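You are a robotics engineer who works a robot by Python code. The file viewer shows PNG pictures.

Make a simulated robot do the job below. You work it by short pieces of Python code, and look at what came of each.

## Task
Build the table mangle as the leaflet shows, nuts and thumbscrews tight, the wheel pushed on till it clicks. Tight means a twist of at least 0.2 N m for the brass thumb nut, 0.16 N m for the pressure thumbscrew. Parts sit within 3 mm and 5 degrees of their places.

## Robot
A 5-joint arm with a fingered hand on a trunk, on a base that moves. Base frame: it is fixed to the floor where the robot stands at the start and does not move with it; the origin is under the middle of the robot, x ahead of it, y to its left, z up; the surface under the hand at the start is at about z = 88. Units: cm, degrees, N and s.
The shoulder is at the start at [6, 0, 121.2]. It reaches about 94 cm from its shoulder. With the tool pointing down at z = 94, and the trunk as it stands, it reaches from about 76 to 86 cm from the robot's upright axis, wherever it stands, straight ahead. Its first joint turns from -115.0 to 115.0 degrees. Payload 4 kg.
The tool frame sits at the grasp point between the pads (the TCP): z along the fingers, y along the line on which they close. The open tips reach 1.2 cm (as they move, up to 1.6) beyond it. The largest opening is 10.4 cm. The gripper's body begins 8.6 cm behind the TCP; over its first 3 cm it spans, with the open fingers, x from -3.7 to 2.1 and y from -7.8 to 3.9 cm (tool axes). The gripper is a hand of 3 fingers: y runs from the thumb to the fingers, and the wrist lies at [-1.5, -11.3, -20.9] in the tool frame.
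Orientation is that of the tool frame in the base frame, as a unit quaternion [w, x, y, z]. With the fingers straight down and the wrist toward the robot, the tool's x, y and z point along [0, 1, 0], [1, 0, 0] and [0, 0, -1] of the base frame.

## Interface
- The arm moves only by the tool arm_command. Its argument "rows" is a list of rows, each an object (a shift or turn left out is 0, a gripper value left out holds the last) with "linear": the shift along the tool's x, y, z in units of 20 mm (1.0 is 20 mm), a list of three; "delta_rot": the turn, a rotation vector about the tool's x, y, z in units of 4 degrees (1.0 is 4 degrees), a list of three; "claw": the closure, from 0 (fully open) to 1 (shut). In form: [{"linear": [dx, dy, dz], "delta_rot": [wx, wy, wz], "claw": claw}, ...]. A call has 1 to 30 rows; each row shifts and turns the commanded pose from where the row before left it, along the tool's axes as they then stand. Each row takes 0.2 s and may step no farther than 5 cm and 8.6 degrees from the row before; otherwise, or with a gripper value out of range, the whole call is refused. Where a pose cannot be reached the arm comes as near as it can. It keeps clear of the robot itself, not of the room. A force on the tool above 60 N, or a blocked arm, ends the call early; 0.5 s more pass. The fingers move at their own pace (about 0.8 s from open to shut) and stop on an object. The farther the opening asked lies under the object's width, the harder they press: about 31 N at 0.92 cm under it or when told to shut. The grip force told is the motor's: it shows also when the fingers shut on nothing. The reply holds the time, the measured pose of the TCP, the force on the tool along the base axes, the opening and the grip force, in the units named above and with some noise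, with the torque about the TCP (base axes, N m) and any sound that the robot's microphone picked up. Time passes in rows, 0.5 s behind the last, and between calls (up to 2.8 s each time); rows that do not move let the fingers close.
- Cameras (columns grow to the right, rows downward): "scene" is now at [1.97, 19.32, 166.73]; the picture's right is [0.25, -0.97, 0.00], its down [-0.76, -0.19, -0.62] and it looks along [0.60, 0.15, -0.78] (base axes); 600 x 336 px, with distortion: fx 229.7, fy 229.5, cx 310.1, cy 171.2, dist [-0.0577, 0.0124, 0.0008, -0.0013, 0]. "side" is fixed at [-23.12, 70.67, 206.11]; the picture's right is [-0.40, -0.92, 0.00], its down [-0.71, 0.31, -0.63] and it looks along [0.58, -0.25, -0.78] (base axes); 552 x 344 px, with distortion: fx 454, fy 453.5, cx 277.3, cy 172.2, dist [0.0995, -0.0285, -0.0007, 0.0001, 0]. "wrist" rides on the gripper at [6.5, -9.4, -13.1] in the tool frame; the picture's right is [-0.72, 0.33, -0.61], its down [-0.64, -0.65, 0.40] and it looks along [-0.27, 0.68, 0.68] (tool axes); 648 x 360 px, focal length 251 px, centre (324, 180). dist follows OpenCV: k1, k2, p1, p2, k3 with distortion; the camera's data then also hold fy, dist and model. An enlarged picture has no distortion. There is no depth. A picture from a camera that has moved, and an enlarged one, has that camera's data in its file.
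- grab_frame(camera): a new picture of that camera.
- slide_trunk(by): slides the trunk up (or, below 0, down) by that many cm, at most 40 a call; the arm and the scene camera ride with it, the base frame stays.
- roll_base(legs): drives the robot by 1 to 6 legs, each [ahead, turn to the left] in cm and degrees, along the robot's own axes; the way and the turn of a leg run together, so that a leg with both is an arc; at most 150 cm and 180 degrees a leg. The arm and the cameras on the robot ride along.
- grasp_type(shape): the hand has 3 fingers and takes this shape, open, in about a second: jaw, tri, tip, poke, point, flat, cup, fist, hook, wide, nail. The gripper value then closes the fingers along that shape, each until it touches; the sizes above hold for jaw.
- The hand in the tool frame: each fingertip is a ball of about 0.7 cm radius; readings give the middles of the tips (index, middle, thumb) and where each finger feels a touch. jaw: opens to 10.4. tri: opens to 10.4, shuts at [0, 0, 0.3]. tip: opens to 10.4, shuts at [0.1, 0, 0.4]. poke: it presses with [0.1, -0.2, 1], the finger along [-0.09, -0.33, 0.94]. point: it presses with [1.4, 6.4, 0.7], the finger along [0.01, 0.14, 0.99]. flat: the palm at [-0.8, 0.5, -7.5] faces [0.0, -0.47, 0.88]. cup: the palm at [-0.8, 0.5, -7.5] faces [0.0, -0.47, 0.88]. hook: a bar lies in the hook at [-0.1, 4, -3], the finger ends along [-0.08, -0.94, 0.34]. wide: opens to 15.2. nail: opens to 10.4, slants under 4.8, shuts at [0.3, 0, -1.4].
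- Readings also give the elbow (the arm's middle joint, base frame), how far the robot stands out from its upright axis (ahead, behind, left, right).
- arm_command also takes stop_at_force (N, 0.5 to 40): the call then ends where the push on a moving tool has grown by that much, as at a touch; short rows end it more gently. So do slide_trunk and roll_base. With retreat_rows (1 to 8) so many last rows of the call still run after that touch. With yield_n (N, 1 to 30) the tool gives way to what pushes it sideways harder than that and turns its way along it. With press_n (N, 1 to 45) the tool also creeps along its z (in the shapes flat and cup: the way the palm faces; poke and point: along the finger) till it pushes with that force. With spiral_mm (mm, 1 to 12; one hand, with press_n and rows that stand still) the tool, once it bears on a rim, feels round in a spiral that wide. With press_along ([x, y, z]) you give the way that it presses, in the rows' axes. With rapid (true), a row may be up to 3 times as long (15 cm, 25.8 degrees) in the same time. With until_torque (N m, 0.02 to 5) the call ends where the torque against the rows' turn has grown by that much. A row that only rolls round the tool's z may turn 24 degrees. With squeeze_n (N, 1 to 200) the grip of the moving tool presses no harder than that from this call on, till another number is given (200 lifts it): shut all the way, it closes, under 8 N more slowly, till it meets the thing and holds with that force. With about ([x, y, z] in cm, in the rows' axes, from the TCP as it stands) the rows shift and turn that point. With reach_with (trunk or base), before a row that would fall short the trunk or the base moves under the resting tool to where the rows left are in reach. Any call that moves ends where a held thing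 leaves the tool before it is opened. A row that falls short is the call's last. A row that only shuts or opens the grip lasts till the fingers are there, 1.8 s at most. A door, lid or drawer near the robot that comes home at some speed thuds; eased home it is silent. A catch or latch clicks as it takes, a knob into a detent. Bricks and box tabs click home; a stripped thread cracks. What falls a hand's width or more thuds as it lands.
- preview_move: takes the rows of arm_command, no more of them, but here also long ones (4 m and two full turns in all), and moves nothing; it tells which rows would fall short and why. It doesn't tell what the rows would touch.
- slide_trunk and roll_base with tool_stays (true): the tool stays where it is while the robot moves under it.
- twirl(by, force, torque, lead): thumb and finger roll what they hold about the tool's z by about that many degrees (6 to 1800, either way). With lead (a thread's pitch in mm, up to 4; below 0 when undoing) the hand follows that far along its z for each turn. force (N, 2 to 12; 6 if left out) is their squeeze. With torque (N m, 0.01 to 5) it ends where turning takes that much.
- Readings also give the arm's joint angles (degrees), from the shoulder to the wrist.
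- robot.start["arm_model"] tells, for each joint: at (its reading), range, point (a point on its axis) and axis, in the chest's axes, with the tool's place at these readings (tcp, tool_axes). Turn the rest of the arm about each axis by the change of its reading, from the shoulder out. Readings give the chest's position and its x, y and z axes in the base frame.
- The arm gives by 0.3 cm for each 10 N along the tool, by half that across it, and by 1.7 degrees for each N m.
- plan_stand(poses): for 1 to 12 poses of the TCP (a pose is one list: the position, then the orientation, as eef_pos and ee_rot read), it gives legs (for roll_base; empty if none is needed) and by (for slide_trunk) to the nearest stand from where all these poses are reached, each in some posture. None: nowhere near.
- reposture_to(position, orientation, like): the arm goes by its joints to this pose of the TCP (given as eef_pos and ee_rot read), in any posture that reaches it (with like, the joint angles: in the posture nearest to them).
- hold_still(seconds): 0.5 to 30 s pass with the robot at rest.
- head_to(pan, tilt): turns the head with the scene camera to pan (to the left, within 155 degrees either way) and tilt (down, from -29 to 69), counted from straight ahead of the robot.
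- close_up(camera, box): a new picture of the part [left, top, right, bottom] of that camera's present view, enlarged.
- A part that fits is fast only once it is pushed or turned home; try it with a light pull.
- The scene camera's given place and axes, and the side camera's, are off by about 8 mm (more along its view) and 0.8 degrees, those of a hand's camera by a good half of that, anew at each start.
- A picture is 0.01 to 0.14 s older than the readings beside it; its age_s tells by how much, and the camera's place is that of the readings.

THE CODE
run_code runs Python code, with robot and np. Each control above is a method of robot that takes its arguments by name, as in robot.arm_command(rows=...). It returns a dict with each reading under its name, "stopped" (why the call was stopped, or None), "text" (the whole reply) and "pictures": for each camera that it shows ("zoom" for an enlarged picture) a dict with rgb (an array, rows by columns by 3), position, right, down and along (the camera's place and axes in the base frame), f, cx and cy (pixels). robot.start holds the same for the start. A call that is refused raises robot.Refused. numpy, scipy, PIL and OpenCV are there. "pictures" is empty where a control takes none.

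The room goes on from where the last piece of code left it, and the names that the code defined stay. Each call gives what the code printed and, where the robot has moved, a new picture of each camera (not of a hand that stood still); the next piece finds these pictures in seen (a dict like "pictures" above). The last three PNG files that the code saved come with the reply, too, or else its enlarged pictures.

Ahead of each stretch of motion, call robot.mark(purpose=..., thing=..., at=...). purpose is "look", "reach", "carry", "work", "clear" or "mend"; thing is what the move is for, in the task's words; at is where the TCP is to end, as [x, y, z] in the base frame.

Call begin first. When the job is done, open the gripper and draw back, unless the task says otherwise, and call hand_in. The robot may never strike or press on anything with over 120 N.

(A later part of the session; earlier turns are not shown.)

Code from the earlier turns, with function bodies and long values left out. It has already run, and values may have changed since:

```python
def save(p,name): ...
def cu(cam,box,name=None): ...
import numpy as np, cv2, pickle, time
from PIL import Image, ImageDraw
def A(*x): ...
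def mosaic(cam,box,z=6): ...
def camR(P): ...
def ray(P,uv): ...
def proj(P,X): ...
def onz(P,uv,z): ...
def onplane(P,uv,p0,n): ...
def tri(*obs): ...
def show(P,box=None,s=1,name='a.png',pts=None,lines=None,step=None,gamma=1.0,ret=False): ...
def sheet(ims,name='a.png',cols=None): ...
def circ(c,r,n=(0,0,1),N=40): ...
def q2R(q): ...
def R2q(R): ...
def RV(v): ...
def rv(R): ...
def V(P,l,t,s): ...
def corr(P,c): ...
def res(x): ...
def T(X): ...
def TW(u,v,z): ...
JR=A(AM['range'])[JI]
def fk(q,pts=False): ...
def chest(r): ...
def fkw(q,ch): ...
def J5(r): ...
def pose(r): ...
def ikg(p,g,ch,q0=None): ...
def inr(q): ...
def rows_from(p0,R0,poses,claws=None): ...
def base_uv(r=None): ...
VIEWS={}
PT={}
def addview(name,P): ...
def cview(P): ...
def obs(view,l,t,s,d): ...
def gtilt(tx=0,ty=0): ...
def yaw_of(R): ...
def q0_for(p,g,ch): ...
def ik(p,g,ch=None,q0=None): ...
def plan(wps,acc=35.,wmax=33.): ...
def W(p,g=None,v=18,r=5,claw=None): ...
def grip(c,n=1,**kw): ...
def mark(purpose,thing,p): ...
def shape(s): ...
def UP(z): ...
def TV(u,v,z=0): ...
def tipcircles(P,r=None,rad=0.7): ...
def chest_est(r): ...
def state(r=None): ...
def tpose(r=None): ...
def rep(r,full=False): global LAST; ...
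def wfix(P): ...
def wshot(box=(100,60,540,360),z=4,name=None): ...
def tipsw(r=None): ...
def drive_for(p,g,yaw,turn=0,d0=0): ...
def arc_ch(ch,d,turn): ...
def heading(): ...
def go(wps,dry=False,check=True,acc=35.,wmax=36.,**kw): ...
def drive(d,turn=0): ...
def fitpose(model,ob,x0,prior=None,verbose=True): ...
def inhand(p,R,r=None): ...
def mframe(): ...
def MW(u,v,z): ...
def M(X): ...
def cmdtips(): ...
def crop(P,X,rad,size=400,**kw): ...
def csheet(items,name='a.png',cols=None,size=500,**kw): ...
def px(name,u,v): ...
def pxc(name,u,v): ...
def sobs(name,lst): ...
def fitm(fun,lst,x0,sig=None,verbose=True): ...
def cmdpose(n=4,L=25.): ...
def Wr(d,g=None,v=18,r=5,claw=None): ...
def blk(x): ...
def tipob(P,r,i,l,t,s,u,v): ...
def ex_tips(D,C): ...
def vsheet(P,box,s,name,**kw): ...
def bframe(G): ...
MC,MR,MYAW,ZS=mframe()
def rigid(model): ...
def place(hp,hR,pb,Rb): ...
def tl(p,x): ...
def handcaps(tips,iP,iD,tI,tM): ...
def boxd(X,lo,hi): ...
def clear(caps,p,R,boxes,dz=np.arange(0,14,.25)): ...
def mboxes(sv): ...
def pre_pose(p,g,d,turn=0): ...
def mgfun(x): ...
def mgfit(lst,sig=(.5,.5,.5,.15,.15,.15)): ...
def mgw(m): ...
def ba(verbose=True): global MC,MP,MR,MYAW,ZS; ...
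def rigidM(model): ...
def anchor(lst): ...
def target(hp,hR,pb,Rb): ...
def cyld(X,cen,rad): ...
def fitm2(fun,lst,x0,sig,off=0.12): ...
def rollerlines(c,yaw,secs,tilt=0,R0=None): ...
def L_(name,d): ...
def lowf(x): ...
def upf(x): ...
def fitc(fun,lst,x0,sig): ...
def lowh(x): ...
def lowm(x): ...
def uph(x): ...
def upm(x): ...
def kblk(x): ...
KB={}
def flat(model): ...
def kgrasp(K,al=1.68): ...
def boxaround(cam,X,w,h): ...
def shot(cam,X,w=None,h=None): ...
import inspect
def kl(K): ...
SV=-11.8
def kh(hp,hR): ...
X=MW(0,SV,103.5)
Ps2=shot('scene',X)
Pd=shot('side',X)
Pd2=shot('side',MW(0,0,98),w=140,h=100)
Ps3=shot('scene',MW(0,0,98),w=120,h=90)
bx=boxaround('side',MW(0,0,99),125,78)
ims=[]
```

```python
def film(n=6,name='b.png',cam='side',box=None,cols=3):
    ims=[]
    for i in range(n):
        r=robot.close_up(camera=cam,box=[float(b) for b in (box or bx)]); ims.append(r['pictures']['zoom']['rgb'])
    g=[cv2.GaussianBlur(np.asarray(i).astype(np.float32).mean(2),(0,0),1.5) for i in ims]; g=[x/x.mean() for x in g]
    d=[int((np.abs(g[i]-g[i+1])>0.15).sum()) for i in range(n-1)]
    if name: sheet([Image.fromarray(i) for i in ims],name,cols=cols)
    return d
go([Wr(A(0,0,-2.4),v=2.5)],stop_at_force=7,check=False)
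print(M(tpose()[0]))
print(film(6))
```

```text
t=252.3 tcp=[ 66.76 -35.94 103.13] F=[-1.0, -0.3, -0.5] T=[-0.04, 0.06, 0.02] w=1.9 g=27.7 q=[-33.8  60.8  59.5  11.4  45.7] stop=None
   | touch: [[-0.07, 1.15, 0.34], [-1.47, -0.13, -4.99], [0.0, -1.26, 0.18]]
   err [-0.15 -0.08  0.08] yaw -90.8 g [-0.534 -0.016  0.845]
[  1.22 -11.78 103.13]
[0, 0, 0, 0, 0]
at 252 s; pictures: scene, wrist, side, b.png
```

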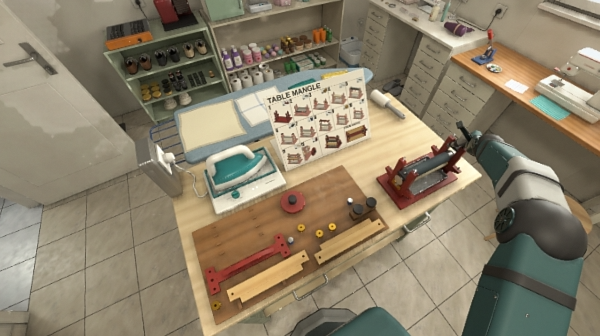

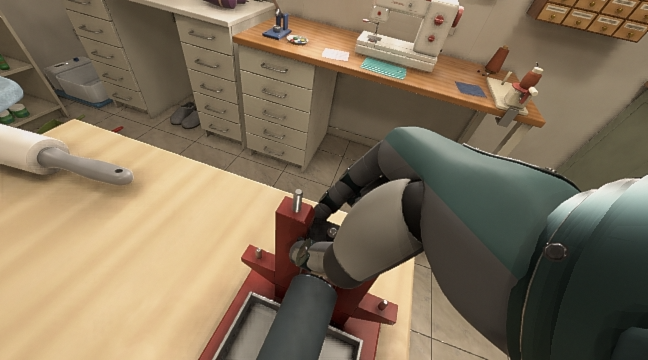

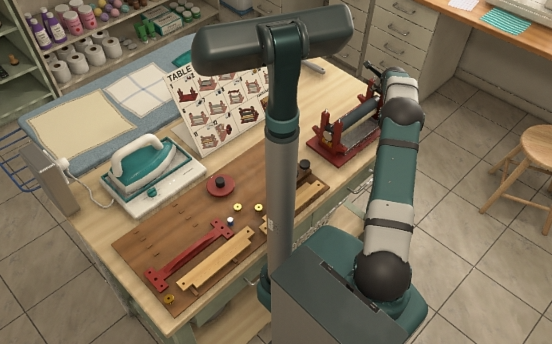

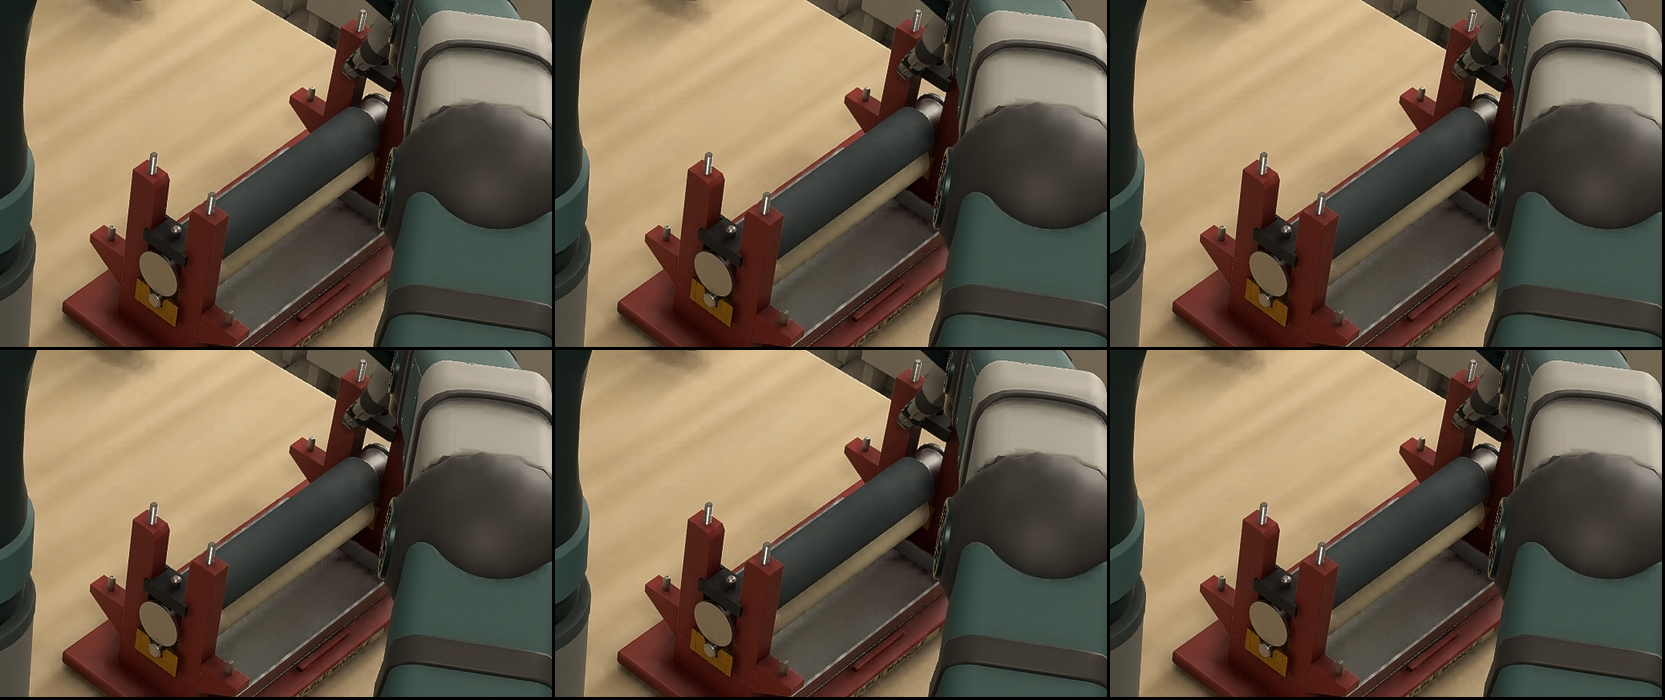

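```python
XL=MW(0,12.5,98.5); XR=MW(0,-11.8,99)
PsL=shot('scene',XL); PdL=shot('side',XL); PsR=shot('scene',XR); PdR=shot('side',XR); Pw=wshot((230,160,440,360),5)
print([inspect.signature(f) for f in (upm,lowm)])
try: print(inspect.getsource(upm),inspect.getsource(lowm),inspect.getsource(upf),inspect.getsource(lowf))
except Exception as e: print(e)
csheet([(PsL,XL,6.5),(PdL,XL,6.5),(PsR,XR,6.5),(Pw,MW(0,-11.8,102),4.5)],'a.png',cols=2,size=800,gamma=0.65)
```

```text
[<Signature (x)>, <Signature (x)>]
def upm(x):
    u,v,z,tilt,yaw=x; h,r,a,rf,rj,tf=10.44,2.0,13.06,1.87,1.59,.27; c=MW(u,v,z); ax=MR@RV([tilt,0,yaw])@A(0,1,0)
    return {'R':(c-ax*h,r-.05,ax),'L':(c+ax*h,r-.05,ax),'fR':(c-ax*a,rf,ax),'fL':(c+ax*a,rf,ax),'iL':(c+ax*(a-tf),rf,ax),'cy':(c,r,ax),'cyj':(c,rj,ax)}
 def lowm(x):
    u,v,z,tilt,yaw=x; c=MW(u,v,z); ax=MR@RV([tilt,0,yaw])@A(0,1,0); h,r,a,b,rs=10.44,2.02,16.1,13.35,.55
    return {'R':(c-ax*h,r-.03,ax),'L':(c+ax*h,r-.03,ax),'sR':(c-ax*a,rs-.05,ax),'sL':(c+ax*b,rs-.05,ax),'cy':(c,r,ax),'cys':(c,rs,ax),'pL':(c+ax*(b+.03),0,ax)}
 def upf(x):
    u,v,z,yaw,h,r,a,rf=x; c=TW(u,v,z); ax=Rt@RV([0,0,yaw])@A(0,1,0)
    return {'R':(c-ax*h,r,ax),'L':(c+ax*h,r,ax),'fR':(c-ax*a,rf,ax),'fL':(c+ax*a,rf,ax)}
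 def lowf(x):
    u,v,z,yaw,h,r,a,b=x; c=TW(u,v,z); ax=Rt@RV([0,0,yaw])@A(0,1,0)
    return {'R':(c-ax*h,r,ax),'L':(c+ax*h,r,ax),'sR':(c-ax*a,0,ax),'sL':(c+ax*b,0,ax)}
at 252 s; pictures: a.png
```

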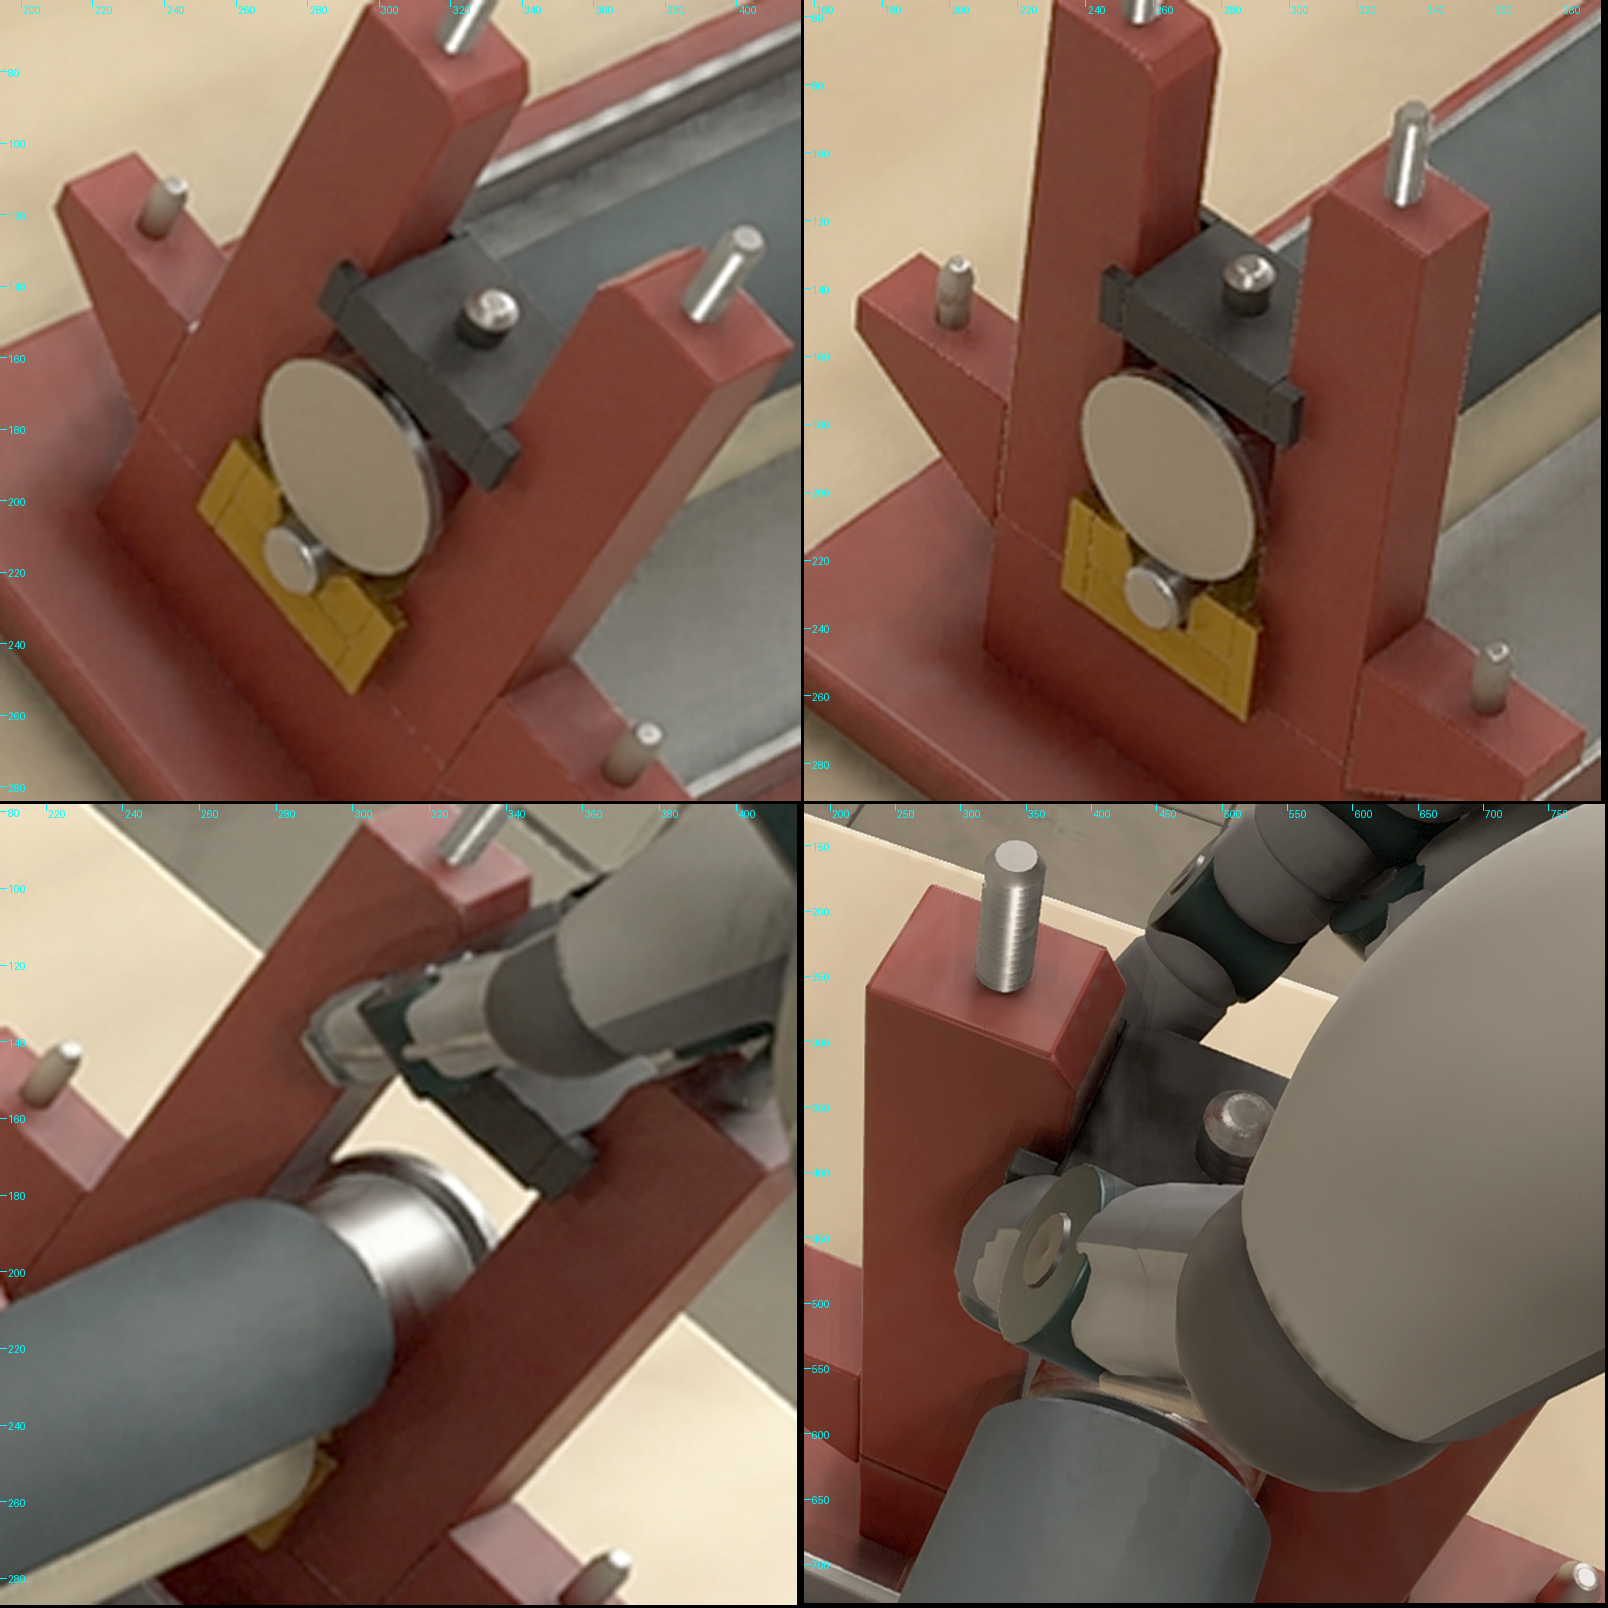

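```python
anchor([('a.png','sLN',745,240),('a.png','oLNl',718,388),('a.png','oLNr',793,344),('a.png','dLF',175,186),('a.png','dLN',648,735),('a.png','oLNl',1427,257),('a.png','oLNr',1490,211),('a.png','dLF',959,264),('a.png','dLN',1497,651),('a.png','sLN',1413,113),('a.png','oRFl',866,987),('a.png','oRFr',932,885),('a.png','sRF',1016,856),('a.png','cRFl',1055,1060),('a.png','cRFr',1106,948)])
xu=fitc(upm,L_('a.png',{'fL':[(262,410),(305,360),(432,520),(390,575),(300,510),(1082,430),(1125,373),(1254,520),(1212,580),(1125,530)],'R':[(260,1198),(394,1340),(345,1240),(1065,1398),(1270,1540),(1190,1440)],'cy':[(100,1265),(945,1500)]}),[0,0,98.5,0,0],[.3,.5,1,2,2])
xl=fitc(lowm,L_('a.png',{'pL':[(290,560),(1148,596)]}),[0,0,94.5,0,0],[.3,.5,1,.1,.1])
xk=fitm(rigidM(KB),L_('a.png',{'LFb':[(318,300),(1100,312)],'LF':[(340,264),(1102,268)],'LN':[(512,455),(1290,403)],'LNb':[(490,490),(1287,445)],'P':[(494,304),(1252,267)]}),[0,11.8,100.1,0,0,0],sig=[.3,.3,.5,5,5,5])
```

```text
anchor scene shift(M) [ 0.06 -0.    0.02] [ 0.04 -0.02 -0.02] res [ 0.2 -0.1 -1.  -0.5  0.3  0.7  0.2  0.1  0.1 -0.4]
anchor side shift(M) [ 0. -0.  0.] [ 0. -0. -0.] res [-0.5  0.2  0.3 -0.2  0.   0.3 -0.  -0.2  0.2 -0.2]
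anchor wrist shift(M) [ 0.14  0.04 -0.03] [ 0.01 -0.02  0.01] res [ 0.1  0.2  0.1 -0.5  0.2  0.9 -1.  -0.4  0.3 -0.1]
fit [ 0.06 -0.1  96.97 -0.22 -0.34] res [1.  0.2 1.2 1.2 0.4 1.2 1.5 0.2 0.5 1.1 0.1 1.2 0.3 0.5 0.1 0.8 1.9 1.1]
fit [-0.11  0.05 94.65  0.    0.  ] res [0.3 0.3]
fit [-0.1  11.83 98.89 -0.93  0.26  0.34] res [ 0.5 -0.2 -0.4  0.1 -0.4  0.1  0.2  0.2 -0.6  0.4  0.6 -0.6 -0.3  0.1  0.  -0.2  0.7  0.3 -0.5 -0.4]
at 252 s; pictures: none, as the robot has not moved
```

```python
print(list(VIEWS.keys()))
ln=rollerlines(MW(0,0,98.5),0,[(13.06,1.87),(10.44,2.0),(-10.44,2.0),(-13.06,1.87)],R0=MR)+rollerlines(MW(0,0,94.5),0,[(13.35,.55),(10.44,2.0),(-10.44,2.0)],R0=MR)
Pd2=shot('side',MW(0,0,98),w=130,h=100); Ps3=shot('scene',MW(0,0,98),w=110,h=80)
csheet([(Ps3,MW(0,0,98),16),(Pd2,MW(0,0,98),16)],'b.png',cols=2,size=900,gamma=0.7,lines=ln)
```

```text
['S0', 'D0', 'W0', 'S2', 'D2', 'S3', 'W4', 'S4', 'D4', 'W5', 'W7', 'S7', 'W6', 'W9', 'Wb', 'Wc', 'Wf', 'Wg', 'Wj', 'Sj', 'Dj', 'Wn', 'Sr', 'Wn2', 'Sk2', 'Dk2', 'We2']
at 252 s; pictures: b.png
```

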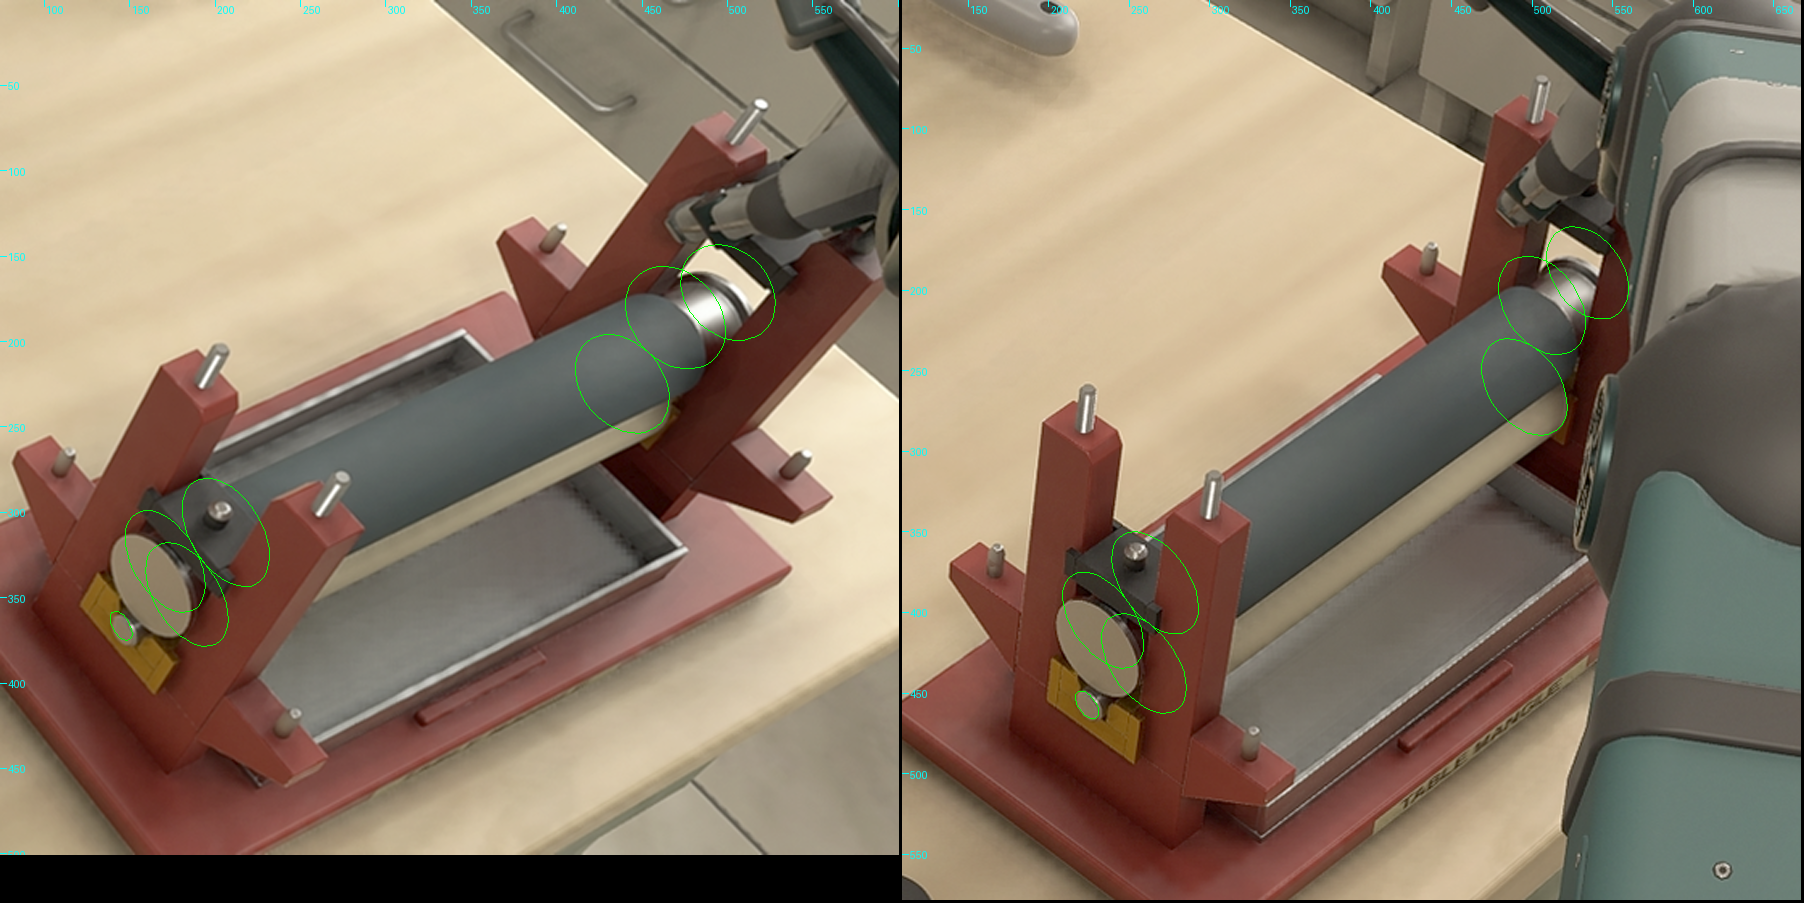

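```python
mark('clear','second black pressure block',MW(1.3,SV,110))
go([Wr(UP(0.15),v=2,claw=0.74)],check=False)
grip(0.74,1)
print(film(6))
```

```text
t=253.0 tcp=[ 66.74 -35.9  103.24] F=[0.3, -0.1, -1.0] T=[-0.03, 0.02, -0.01] w=2.4 g=0.1 q=[-33.8  60.6  59.7  11.4  45.7] stop=None
   | touch: [[0.05, 1.11, 0.42], -, [-0.07, -1.28, 0.18]]
   err [-0.19 -0.05  0.06] yaw -90.79 g [-0.534 -0.016  0.845]
t=253.8 tcp=[ 66.84 -35.82 103.25] F=[0.34, -0.06, 0.1] T=[0.01, -0.04, -0.02] w=3.04 g=0.0 q=[-33.9  60.6  59.7  11.4  45.7] stop=None
[125, 17, 18, 39, 0]
at 255 s; pictures: scene, wrist, side, b.png
```

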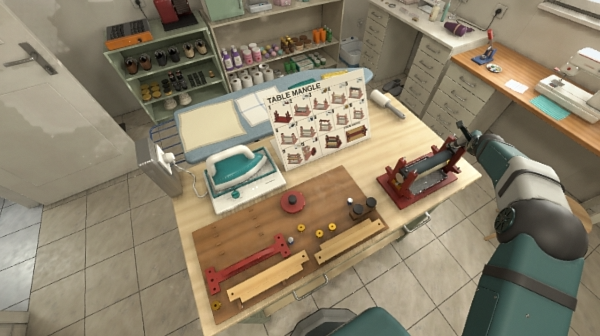

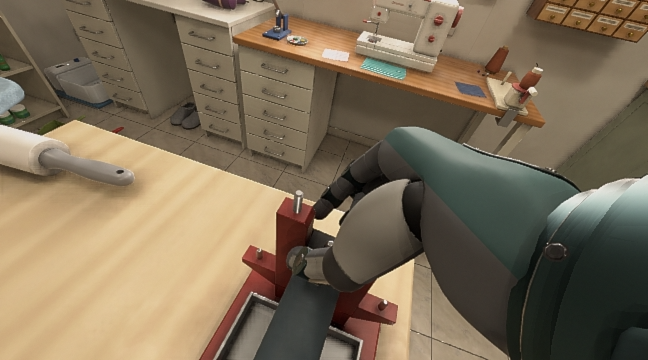

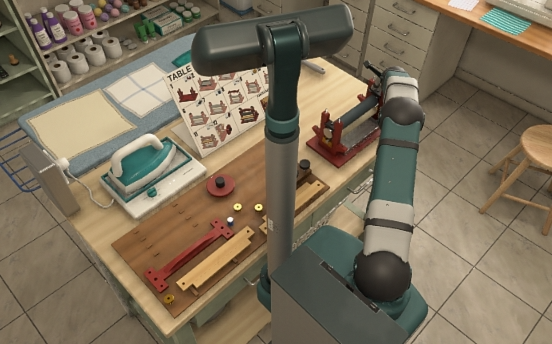

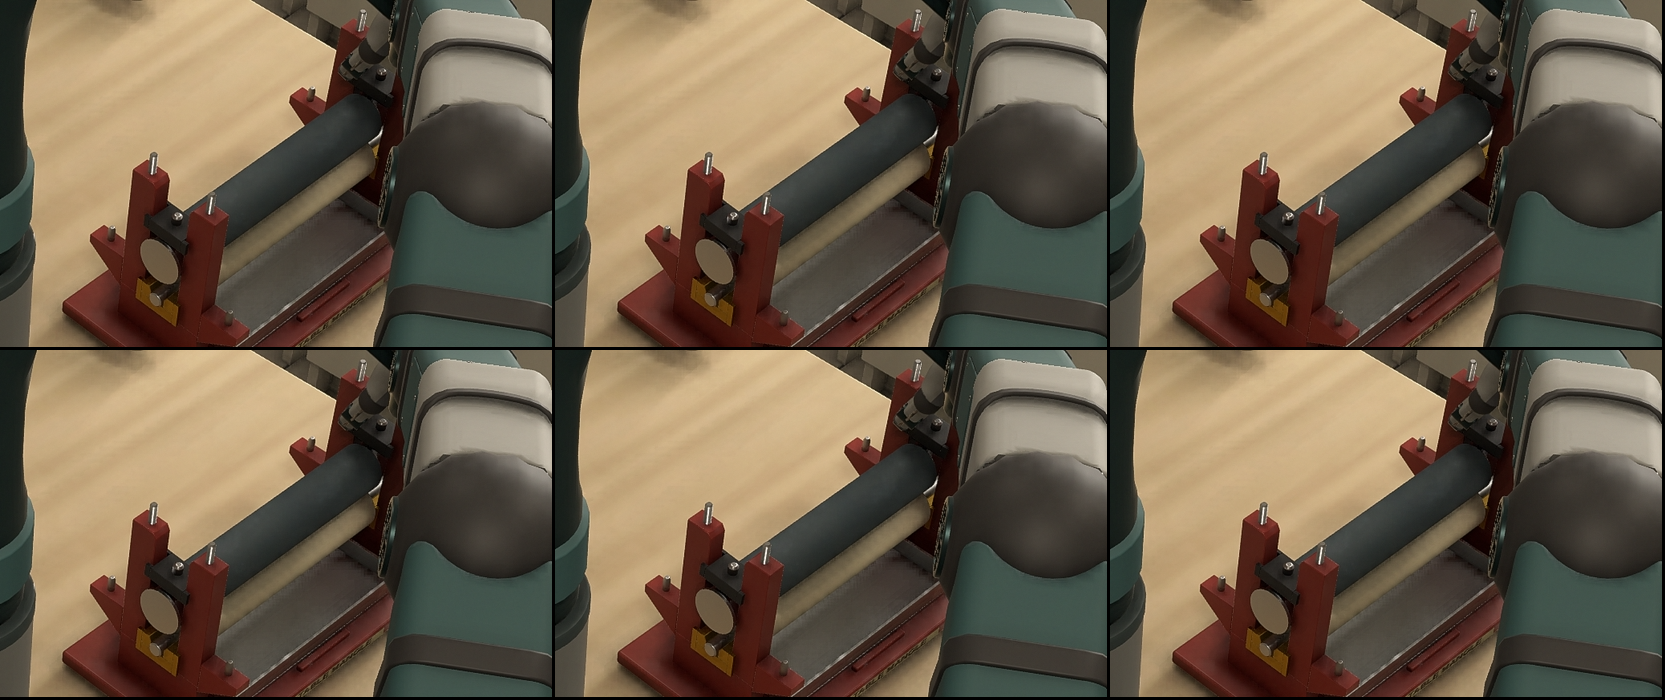

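```python
XL=MW(0,12.5,99.5); XR=MW(0,-11.8,100.5)
PsL=shot('scene',XL); PdL=shot('side',XL); PsR=shot('scene',XR); PdR=shot('side',XR)
csheet([(PsL,XL,6.5),(PdL,XL,6.5),(PsR,XR,6),(PdR,XR,6)],'a.png',cols=2,size=760,gamma=0.65)
print({k:T(v) for k,v in PT.items() if k.startswith('sp')})
S1=shot('scene',PT['sp1']); S2=shot('scene',PT['sp2']); D1=shot('side',PT['sp1']); D2=shot('side',PT['sp2'])
csheet([(S1,PT['sp1'],3),(D1,PT['sp1'],3),(S2,PT['sp2'],3),(D2,PT['sp2'],3)],'b.png',cols=4,size=450,gamma=0.7,lines=[circ(PT['sp1'],.85),circ(PT['sp2'],.85)])
```

```text
{'sp1': array([66.54, 31.42, 91.07]), 'sp2': array([69.54,  6.07, 91.07])}
at 258 s; pictures: a.png, b.png
```

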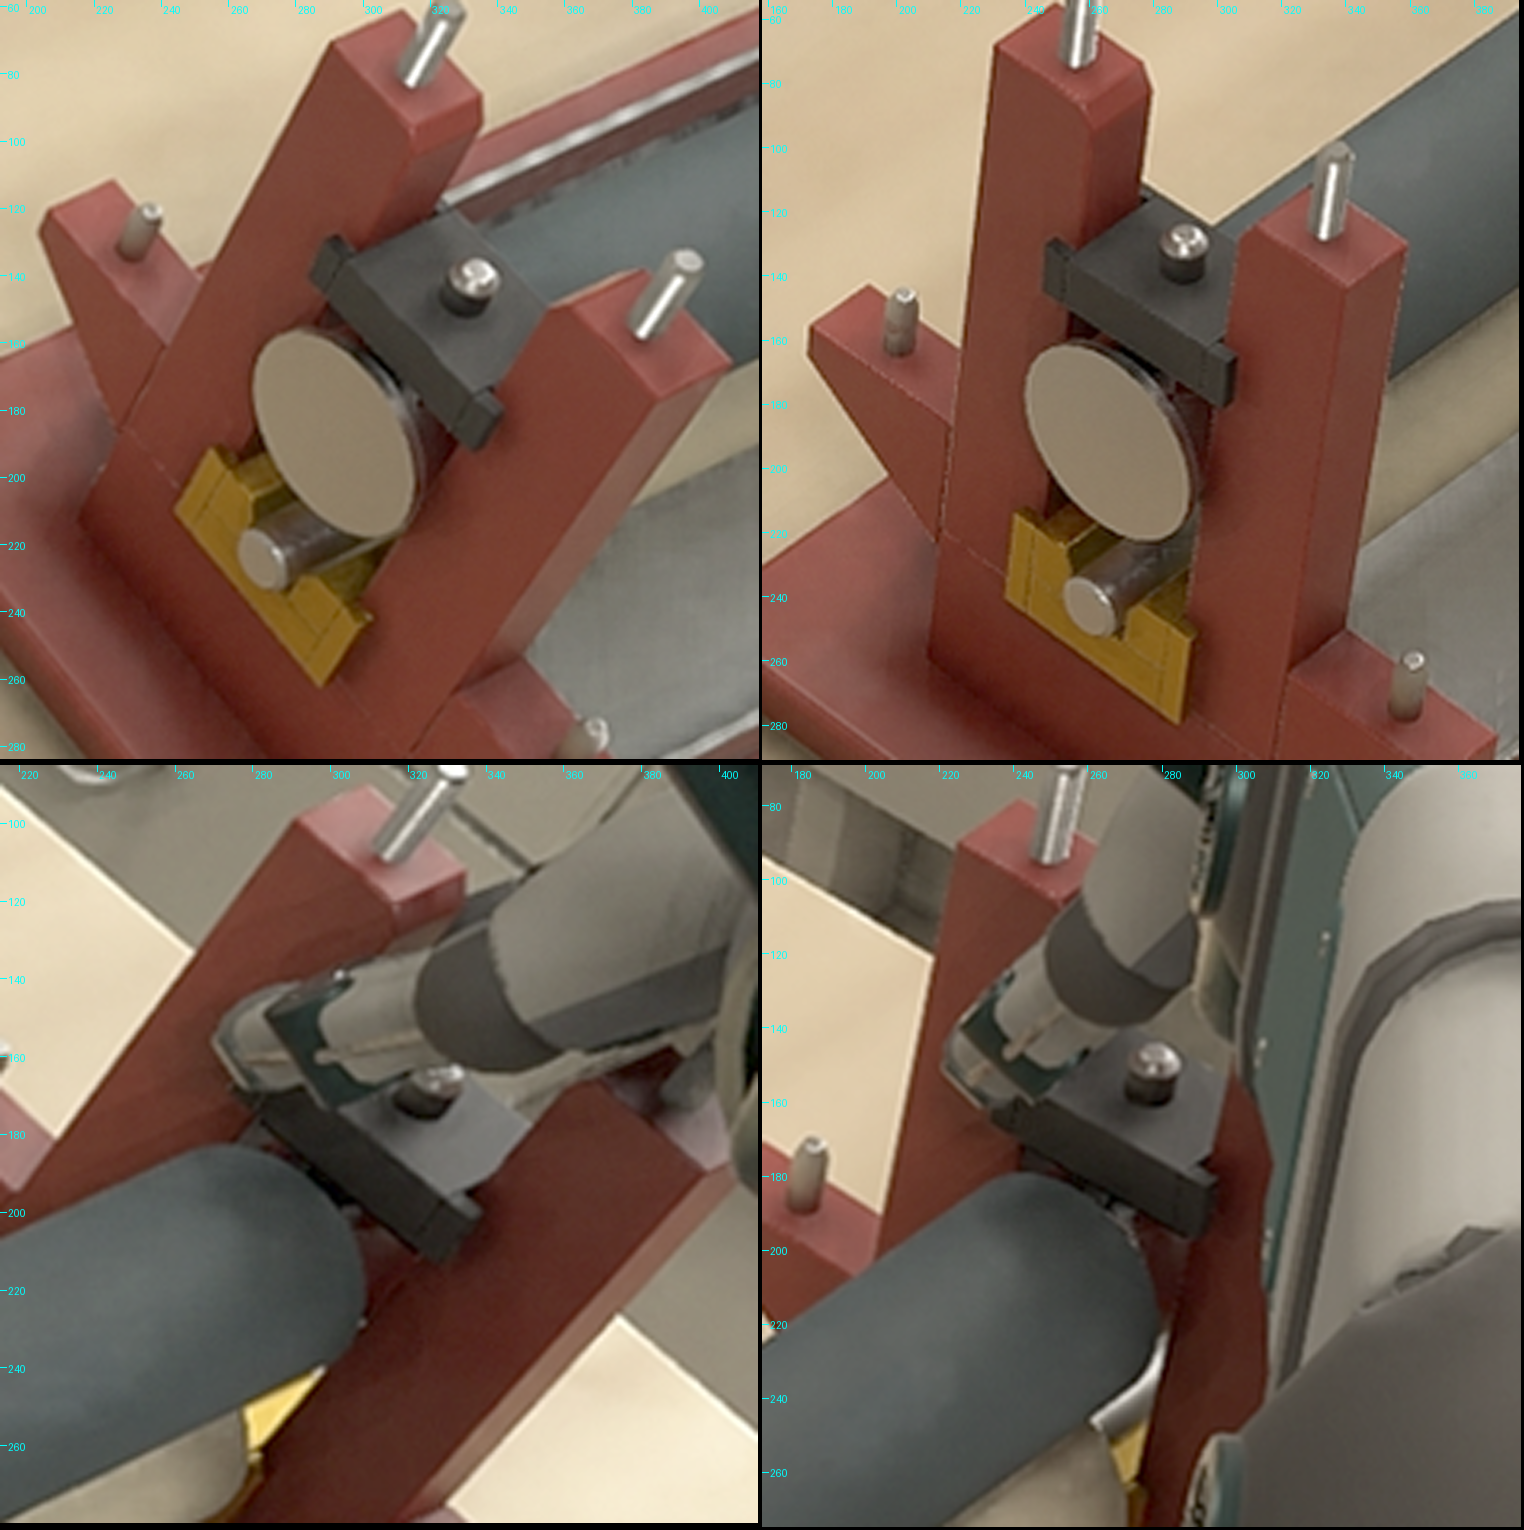

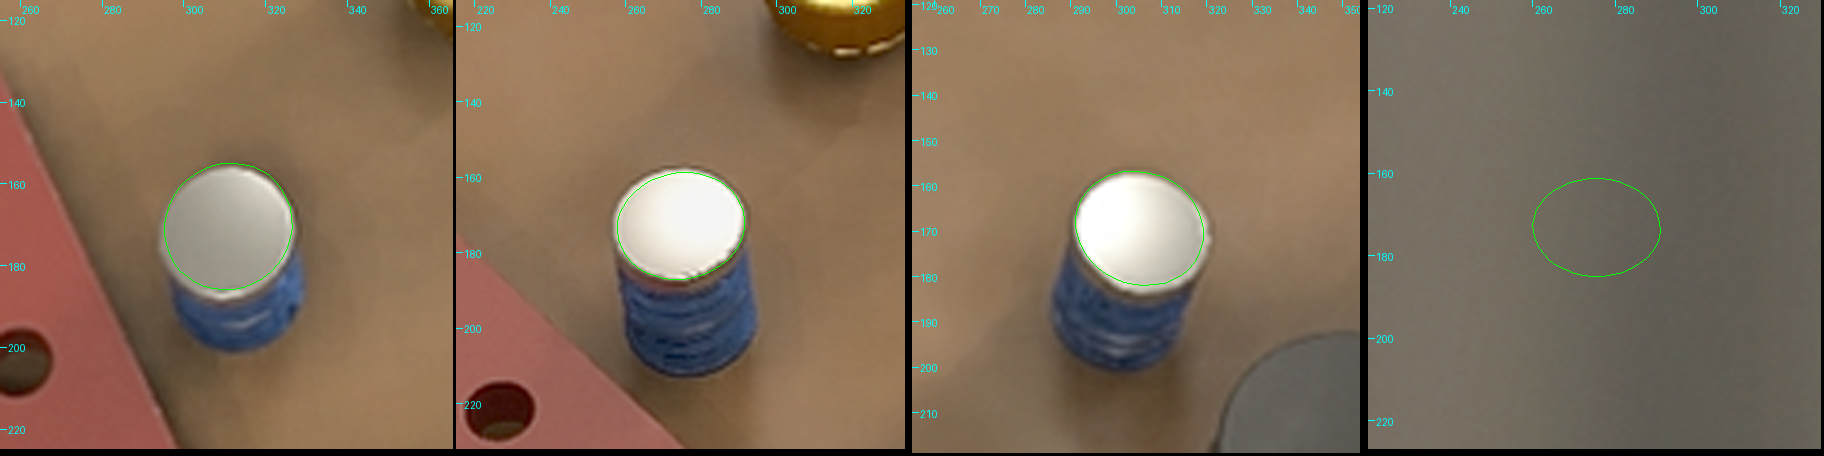

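```python
anchor([('a.png','sLN',686,262),('a.png','oLNl',661,401),('a.png','oLNr',732,363),('a.png','dLF',152,210),('a.png','dLN',597,728),('a.png','oLNl',1349,286),('a.png','oLNr',1408,243),('a.png','dLF',905,296),('a.png','dLN',1414,660),('a.png','sLN',1337,154),('a.png','oRFl',298,821),('a.png','oRFr',368,785),('a.png','oRNl',707,1172),('a.png','oRFl',958,843),('a.png','oRFr',1020,798),('a.png','dRF',814,1143)])
xu=fitc(upm,L_('a.png',{'fL':[(253,385),(297,333),(416,485),(377,537),(290,480),(1025,400),(1068,345),(1190,485),(1150,540),(1070,495)],'R':[(230,1143),(364,1290),(315,1190),(1025,1173),(1160,1310),(1110,1205)],'cy':[(80,1205),(880,1255)]}),[0,0,98.5,0,0],[.3,.5,1,2,2])
xl=fitc(lowm,L_('a.png',{'pL':[(263,558),(1090,605)]}),[0,0,94.5,0,0],[.3,.5,1,.1,.1])
xk=fitm(rigidM(KB),L_('a.png',{'LFb':[(310,272),(1044,285)],'LF':[(331,237),(1047,241)],'LN':[(494,419),(1226,365)],'LNb':[(474,452),(1222,406)],'P':[(477,273),(1187,237)]}),[0,11.8,100.1,0,0,0],sig=[.3,.3,.5,5,5,5])
xr=fitm(rigidM(KB),L_('a.png',{'LN':[(468,1225),(1204,1195)],'LNb':[(443,1263),(1198,1238)],'P':[(436,1070),(1156,1055)],'LFb':[(243,1112)]}),[0,-11.8,100.1,0,0,0],sig=[.3,.3,.5,5,5,5])
print(M(rigidM(KB)(xk)['P']),M(rigidM(KB)(xr)['P']))
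print(film(4,name=None))
```

```text
anchor scene shift(M) [ 0.06 -0.01  0.02] [ 0.04 -0.03 -0.02] res [ 0.5  0.  -0.8 -0.4  0.3 -0.   0.1  0.5 -0.2 -0.5]
anchor side shift(M) [0. 0. 0.] [ 0. -0. -0.] res [-0.6  0.6  0.3  0.2  0.2 -0.1  0.1 -0.1 -0.2 -0.8]
anchor scene shift(M) [0.05 0.02 0.01] [ 0.03 -0.04 -0.02] res [-0.5 -0.6  0.1  0.1  0.1  0.3]
anchor side shift(M) [ 0. -0.  0.] [ 0.  0. -0.] res [-0.2 -0.5  0.  -0.   0.3  0.3]
fit [ 0.05  0.13 98.51 -0.14 -0.  ] res [0.9 0.5 0.9 0.6 0.2 0.8 0.6 0.4 0.6 0.5 0.9 0.7 1.5 0.2 0.9 1.9 0.6 0.2]
fit [-0.03 -0.16 94.52  0.    0.  ] res [0.1 0.1]
fit [ -0.04  11.76 100.16  -0.7    1.09   0.12] res [ 0.3  0.  -0.2 -0.3 -0.6  0.3 -0.   0.1 -0.3 -0.3  0.3 -0.2 -0.3 -0.3  0.2  0.1  0.7  0.4 -0.   0. ]
fit [ -0.24 -11.91 100.01  -6.05   7.61  -2.9 ] res [-0.2 -0.9 -0.5 -1.4  0.4  0.7  1.   0.3  0.9  1.8 -0.8  1.6 -1.  -2.5]
[  0.01  11.79 102.49] [  0.07 -11.67 102.3 ]
[0, 0, 0]
at 258 s; pictures: 1338_zoom.png, 1339_zoom.png, 1340_zoom.png
```

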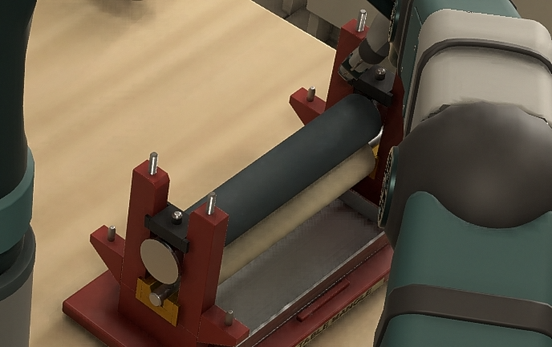

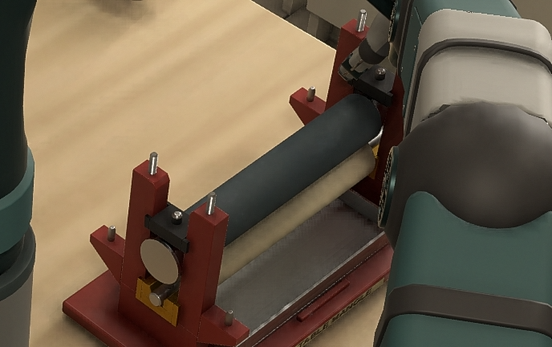

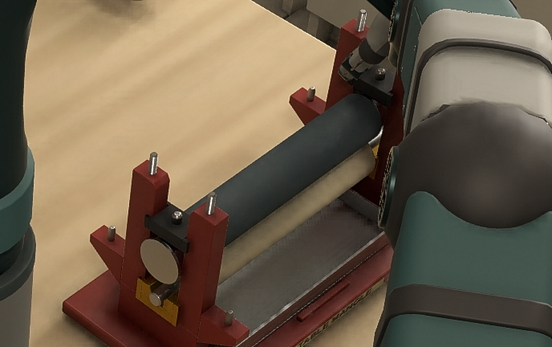

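```python
print(LAST['fingertips'])
for tau in (6,9,12,15):
    g=gtilt(0,-tau)
    for d in (0,3,6):
        c=arc_ch(state()[3],d,0)
        q,e,R=ik(MW(0,-11.8,103.9),g,c); q2,e2,R2=ik(MW(0,-11.8,110),g,c); q3,e3,R3=ik(PT['sp2']-UP(.3),g,c); q4,e4,R4=ik(PT['sp1']-UP(.3),g,c)
        print(tau,d,'slot',q.round(0),round(e,2),round(yaw_of(R),1),'hover',q2.round(0),round(e2,2),'| sp2',q3.round(0),inr(q3),round(yaw_of(R3),1),'| sp1',q4.round(0),inr(q4),round(yaw_of(R4),1))
print(JR)
```

```text
[[0.08, 2.01, 0.26], [-0.82, -0.51, -5.08], [0.0, -2.2, 0.33]]
6 0 slot [-34.  69.  36.  38.  10.] 0.0 -63.5 hover [-34.  66.  31.  45.  10.] 0.0 | sp2 [-63.  45. 112. -14.  10.] True -34.1 | sp1 [-90.  39. 127. -24.  10.] True -7.3
6 3 slot [-35.  61.  51.  31.  10.] 0.0 -62.2 hover [-35.  57.  48.  37.  10.] 0.0 | sp2 [-66.  44. 114. -16.  10.] True -31.3 | sp1 [-94.  39. 127. -24.  10.] True -3.7
6 6 slot [-37.  56.  61.  26.  10.] 0.0 -60.9 hover [-37.  51.  59.  32.  10.] 0.0 | sp2 [-69.  43. 116. -17.  10.] True -28.4 | sp1 [-97.  40. 126. -23.  10.] True -0.2
9 0 slot [-34.  67.  39.  36.  15.] 0.0 -67.5 hover [-34.  65.  35.  43.  15.] 0.0 | sp2 [-63.  45. 113. -16.  15.] True -38.2 | sp1 [-90.  40. 128. -25.  15.] True -11.4
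9 3 slot [-35.  60.  53.  29.  15.] 0.0 -66.3 hover [-35.  56.  50.  36.  15.] 0.0 | sp2 [-66.  44. 115. -17.  15.] True -35.4 | sp1 [-94.  40. 127. -25.  15.] True -7.9
9 6 slot [-37.  55.  63.  24.  15.] 0.0 -64.9 hover [-37.  51.  60.  31.  15.] 0.0 | sp2 [-69.  43. 117. -18.  15.] True -32.5 | sp1 [-97.  40. 127. -25.  15.] True -4.3
12 0 slot [-34.  66.  42.  33.  19.] 0.0 -71.4 hover [-34.  63.  38.  40.  19.] 0.0 | sp2 [-63.  45. 113. -17.  19.] True -42.2 | sp1 [-90.  40. 129. -27.  19.] True -15.4
12 3 slot [-35.  60.  55.  27.  19.] 0.0 -70.1 hover [-35.  55.  52.  34.  19.] 0.0 | sp2 [-66.  44. 116. -19.  19.] True -39.4 | sp1 [-93.  40. 128. -27.  19.] True -11.8
12 6 slot [-36.  54.  64.  22.  19.] 0.0 -68.8 hover [-36.  50.  62.  29.  19.] 0.0 | sp2 [-69.  43. 118. -20.  19.] True -36.4 | sp1 [-97.  40. 127. -26.  19.] True -8.3
15 0 slot [-34.  65.  45.  31.  24.] 0.0 -75.1 hover [-34.  61.  42.  37.  24.] 0.0 | sp2 [-63.  45. 114. -19.  24.] True -45.9 | sp1 [-89.  40. 129. -29.  24.] True -19.2
15 3 slot [-35.  59.  57.  25.  24.] 0.0 -73.8 hover [-35.  54.  55.  31.  24.] 0.0 | sp2 [-66.  44. 117. -20.  24.] True -43.1 | sp1 [-93.  40. 129. -29.  24.] True -15.6
15 6 slot [-36.  54.  66.  20.  24.] 0.0 -72.5 hover [-36.  49.  64.  27.  24.] 0.0 | sp2 [-68.  44. 119. -22.  24.] True -40.2 | sp1 [-97.  40. 128. -28.  24.] True -12.1
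[[-112.  112.]
 [ -18.  155.]
 [   2.  147.]
 [-115.  115.]
 [-172.  172.]]
at 258 s; pictures: none, as the robot has not moved
```

```python
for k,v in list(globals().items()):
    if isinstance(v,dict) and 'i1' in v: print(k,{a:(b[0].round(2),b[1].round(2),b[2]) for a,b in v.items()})
Pw=wshot((250,100,520,330),4)
c=cview(Pw); P,R=tpose()
ln=[]
for y in range(-8,8): ln.append(A([P+R@A(0,y,z) for z in np.linspace(-10,2,13)]))
for z in range(-10,3): ln.append(A([P+R@A(0,y,z) for y in np.linspace(-8,7,16)]))
vsheet(Pw,None,1.2,'a.png',gamma=0.6,lines=ln,pts=[P,P+R@A(0,-4,-4)])
```

```text
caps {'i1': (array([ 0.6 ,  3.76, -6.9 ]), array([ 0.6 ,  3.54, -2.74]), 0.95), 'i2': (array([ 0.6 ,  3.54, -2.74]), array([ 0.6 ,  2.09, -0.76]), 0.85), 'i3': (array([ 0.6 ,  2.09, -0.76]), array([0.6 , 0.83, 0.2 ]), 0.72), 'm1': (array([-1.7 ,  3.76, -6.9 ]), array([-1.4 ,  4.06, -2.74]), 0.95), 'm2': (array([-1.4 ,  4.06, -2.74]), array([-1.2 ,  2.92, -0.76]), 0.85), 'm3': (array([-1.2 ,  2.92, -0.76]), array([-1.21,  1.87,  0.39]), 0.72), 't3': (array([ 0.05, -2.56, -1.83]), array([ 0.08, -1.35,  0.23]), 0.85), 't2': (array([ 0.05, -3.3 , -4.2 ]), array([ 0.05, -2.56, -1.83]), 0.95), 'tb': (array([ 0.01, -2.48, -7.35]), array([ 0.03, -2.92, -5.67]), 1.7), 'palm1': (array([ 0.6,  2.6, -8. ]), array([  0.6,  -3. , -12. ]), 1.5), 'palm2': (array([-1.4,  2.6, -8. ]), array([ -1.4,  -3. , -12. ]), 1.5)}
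at 258 s; pictures: a.png
```

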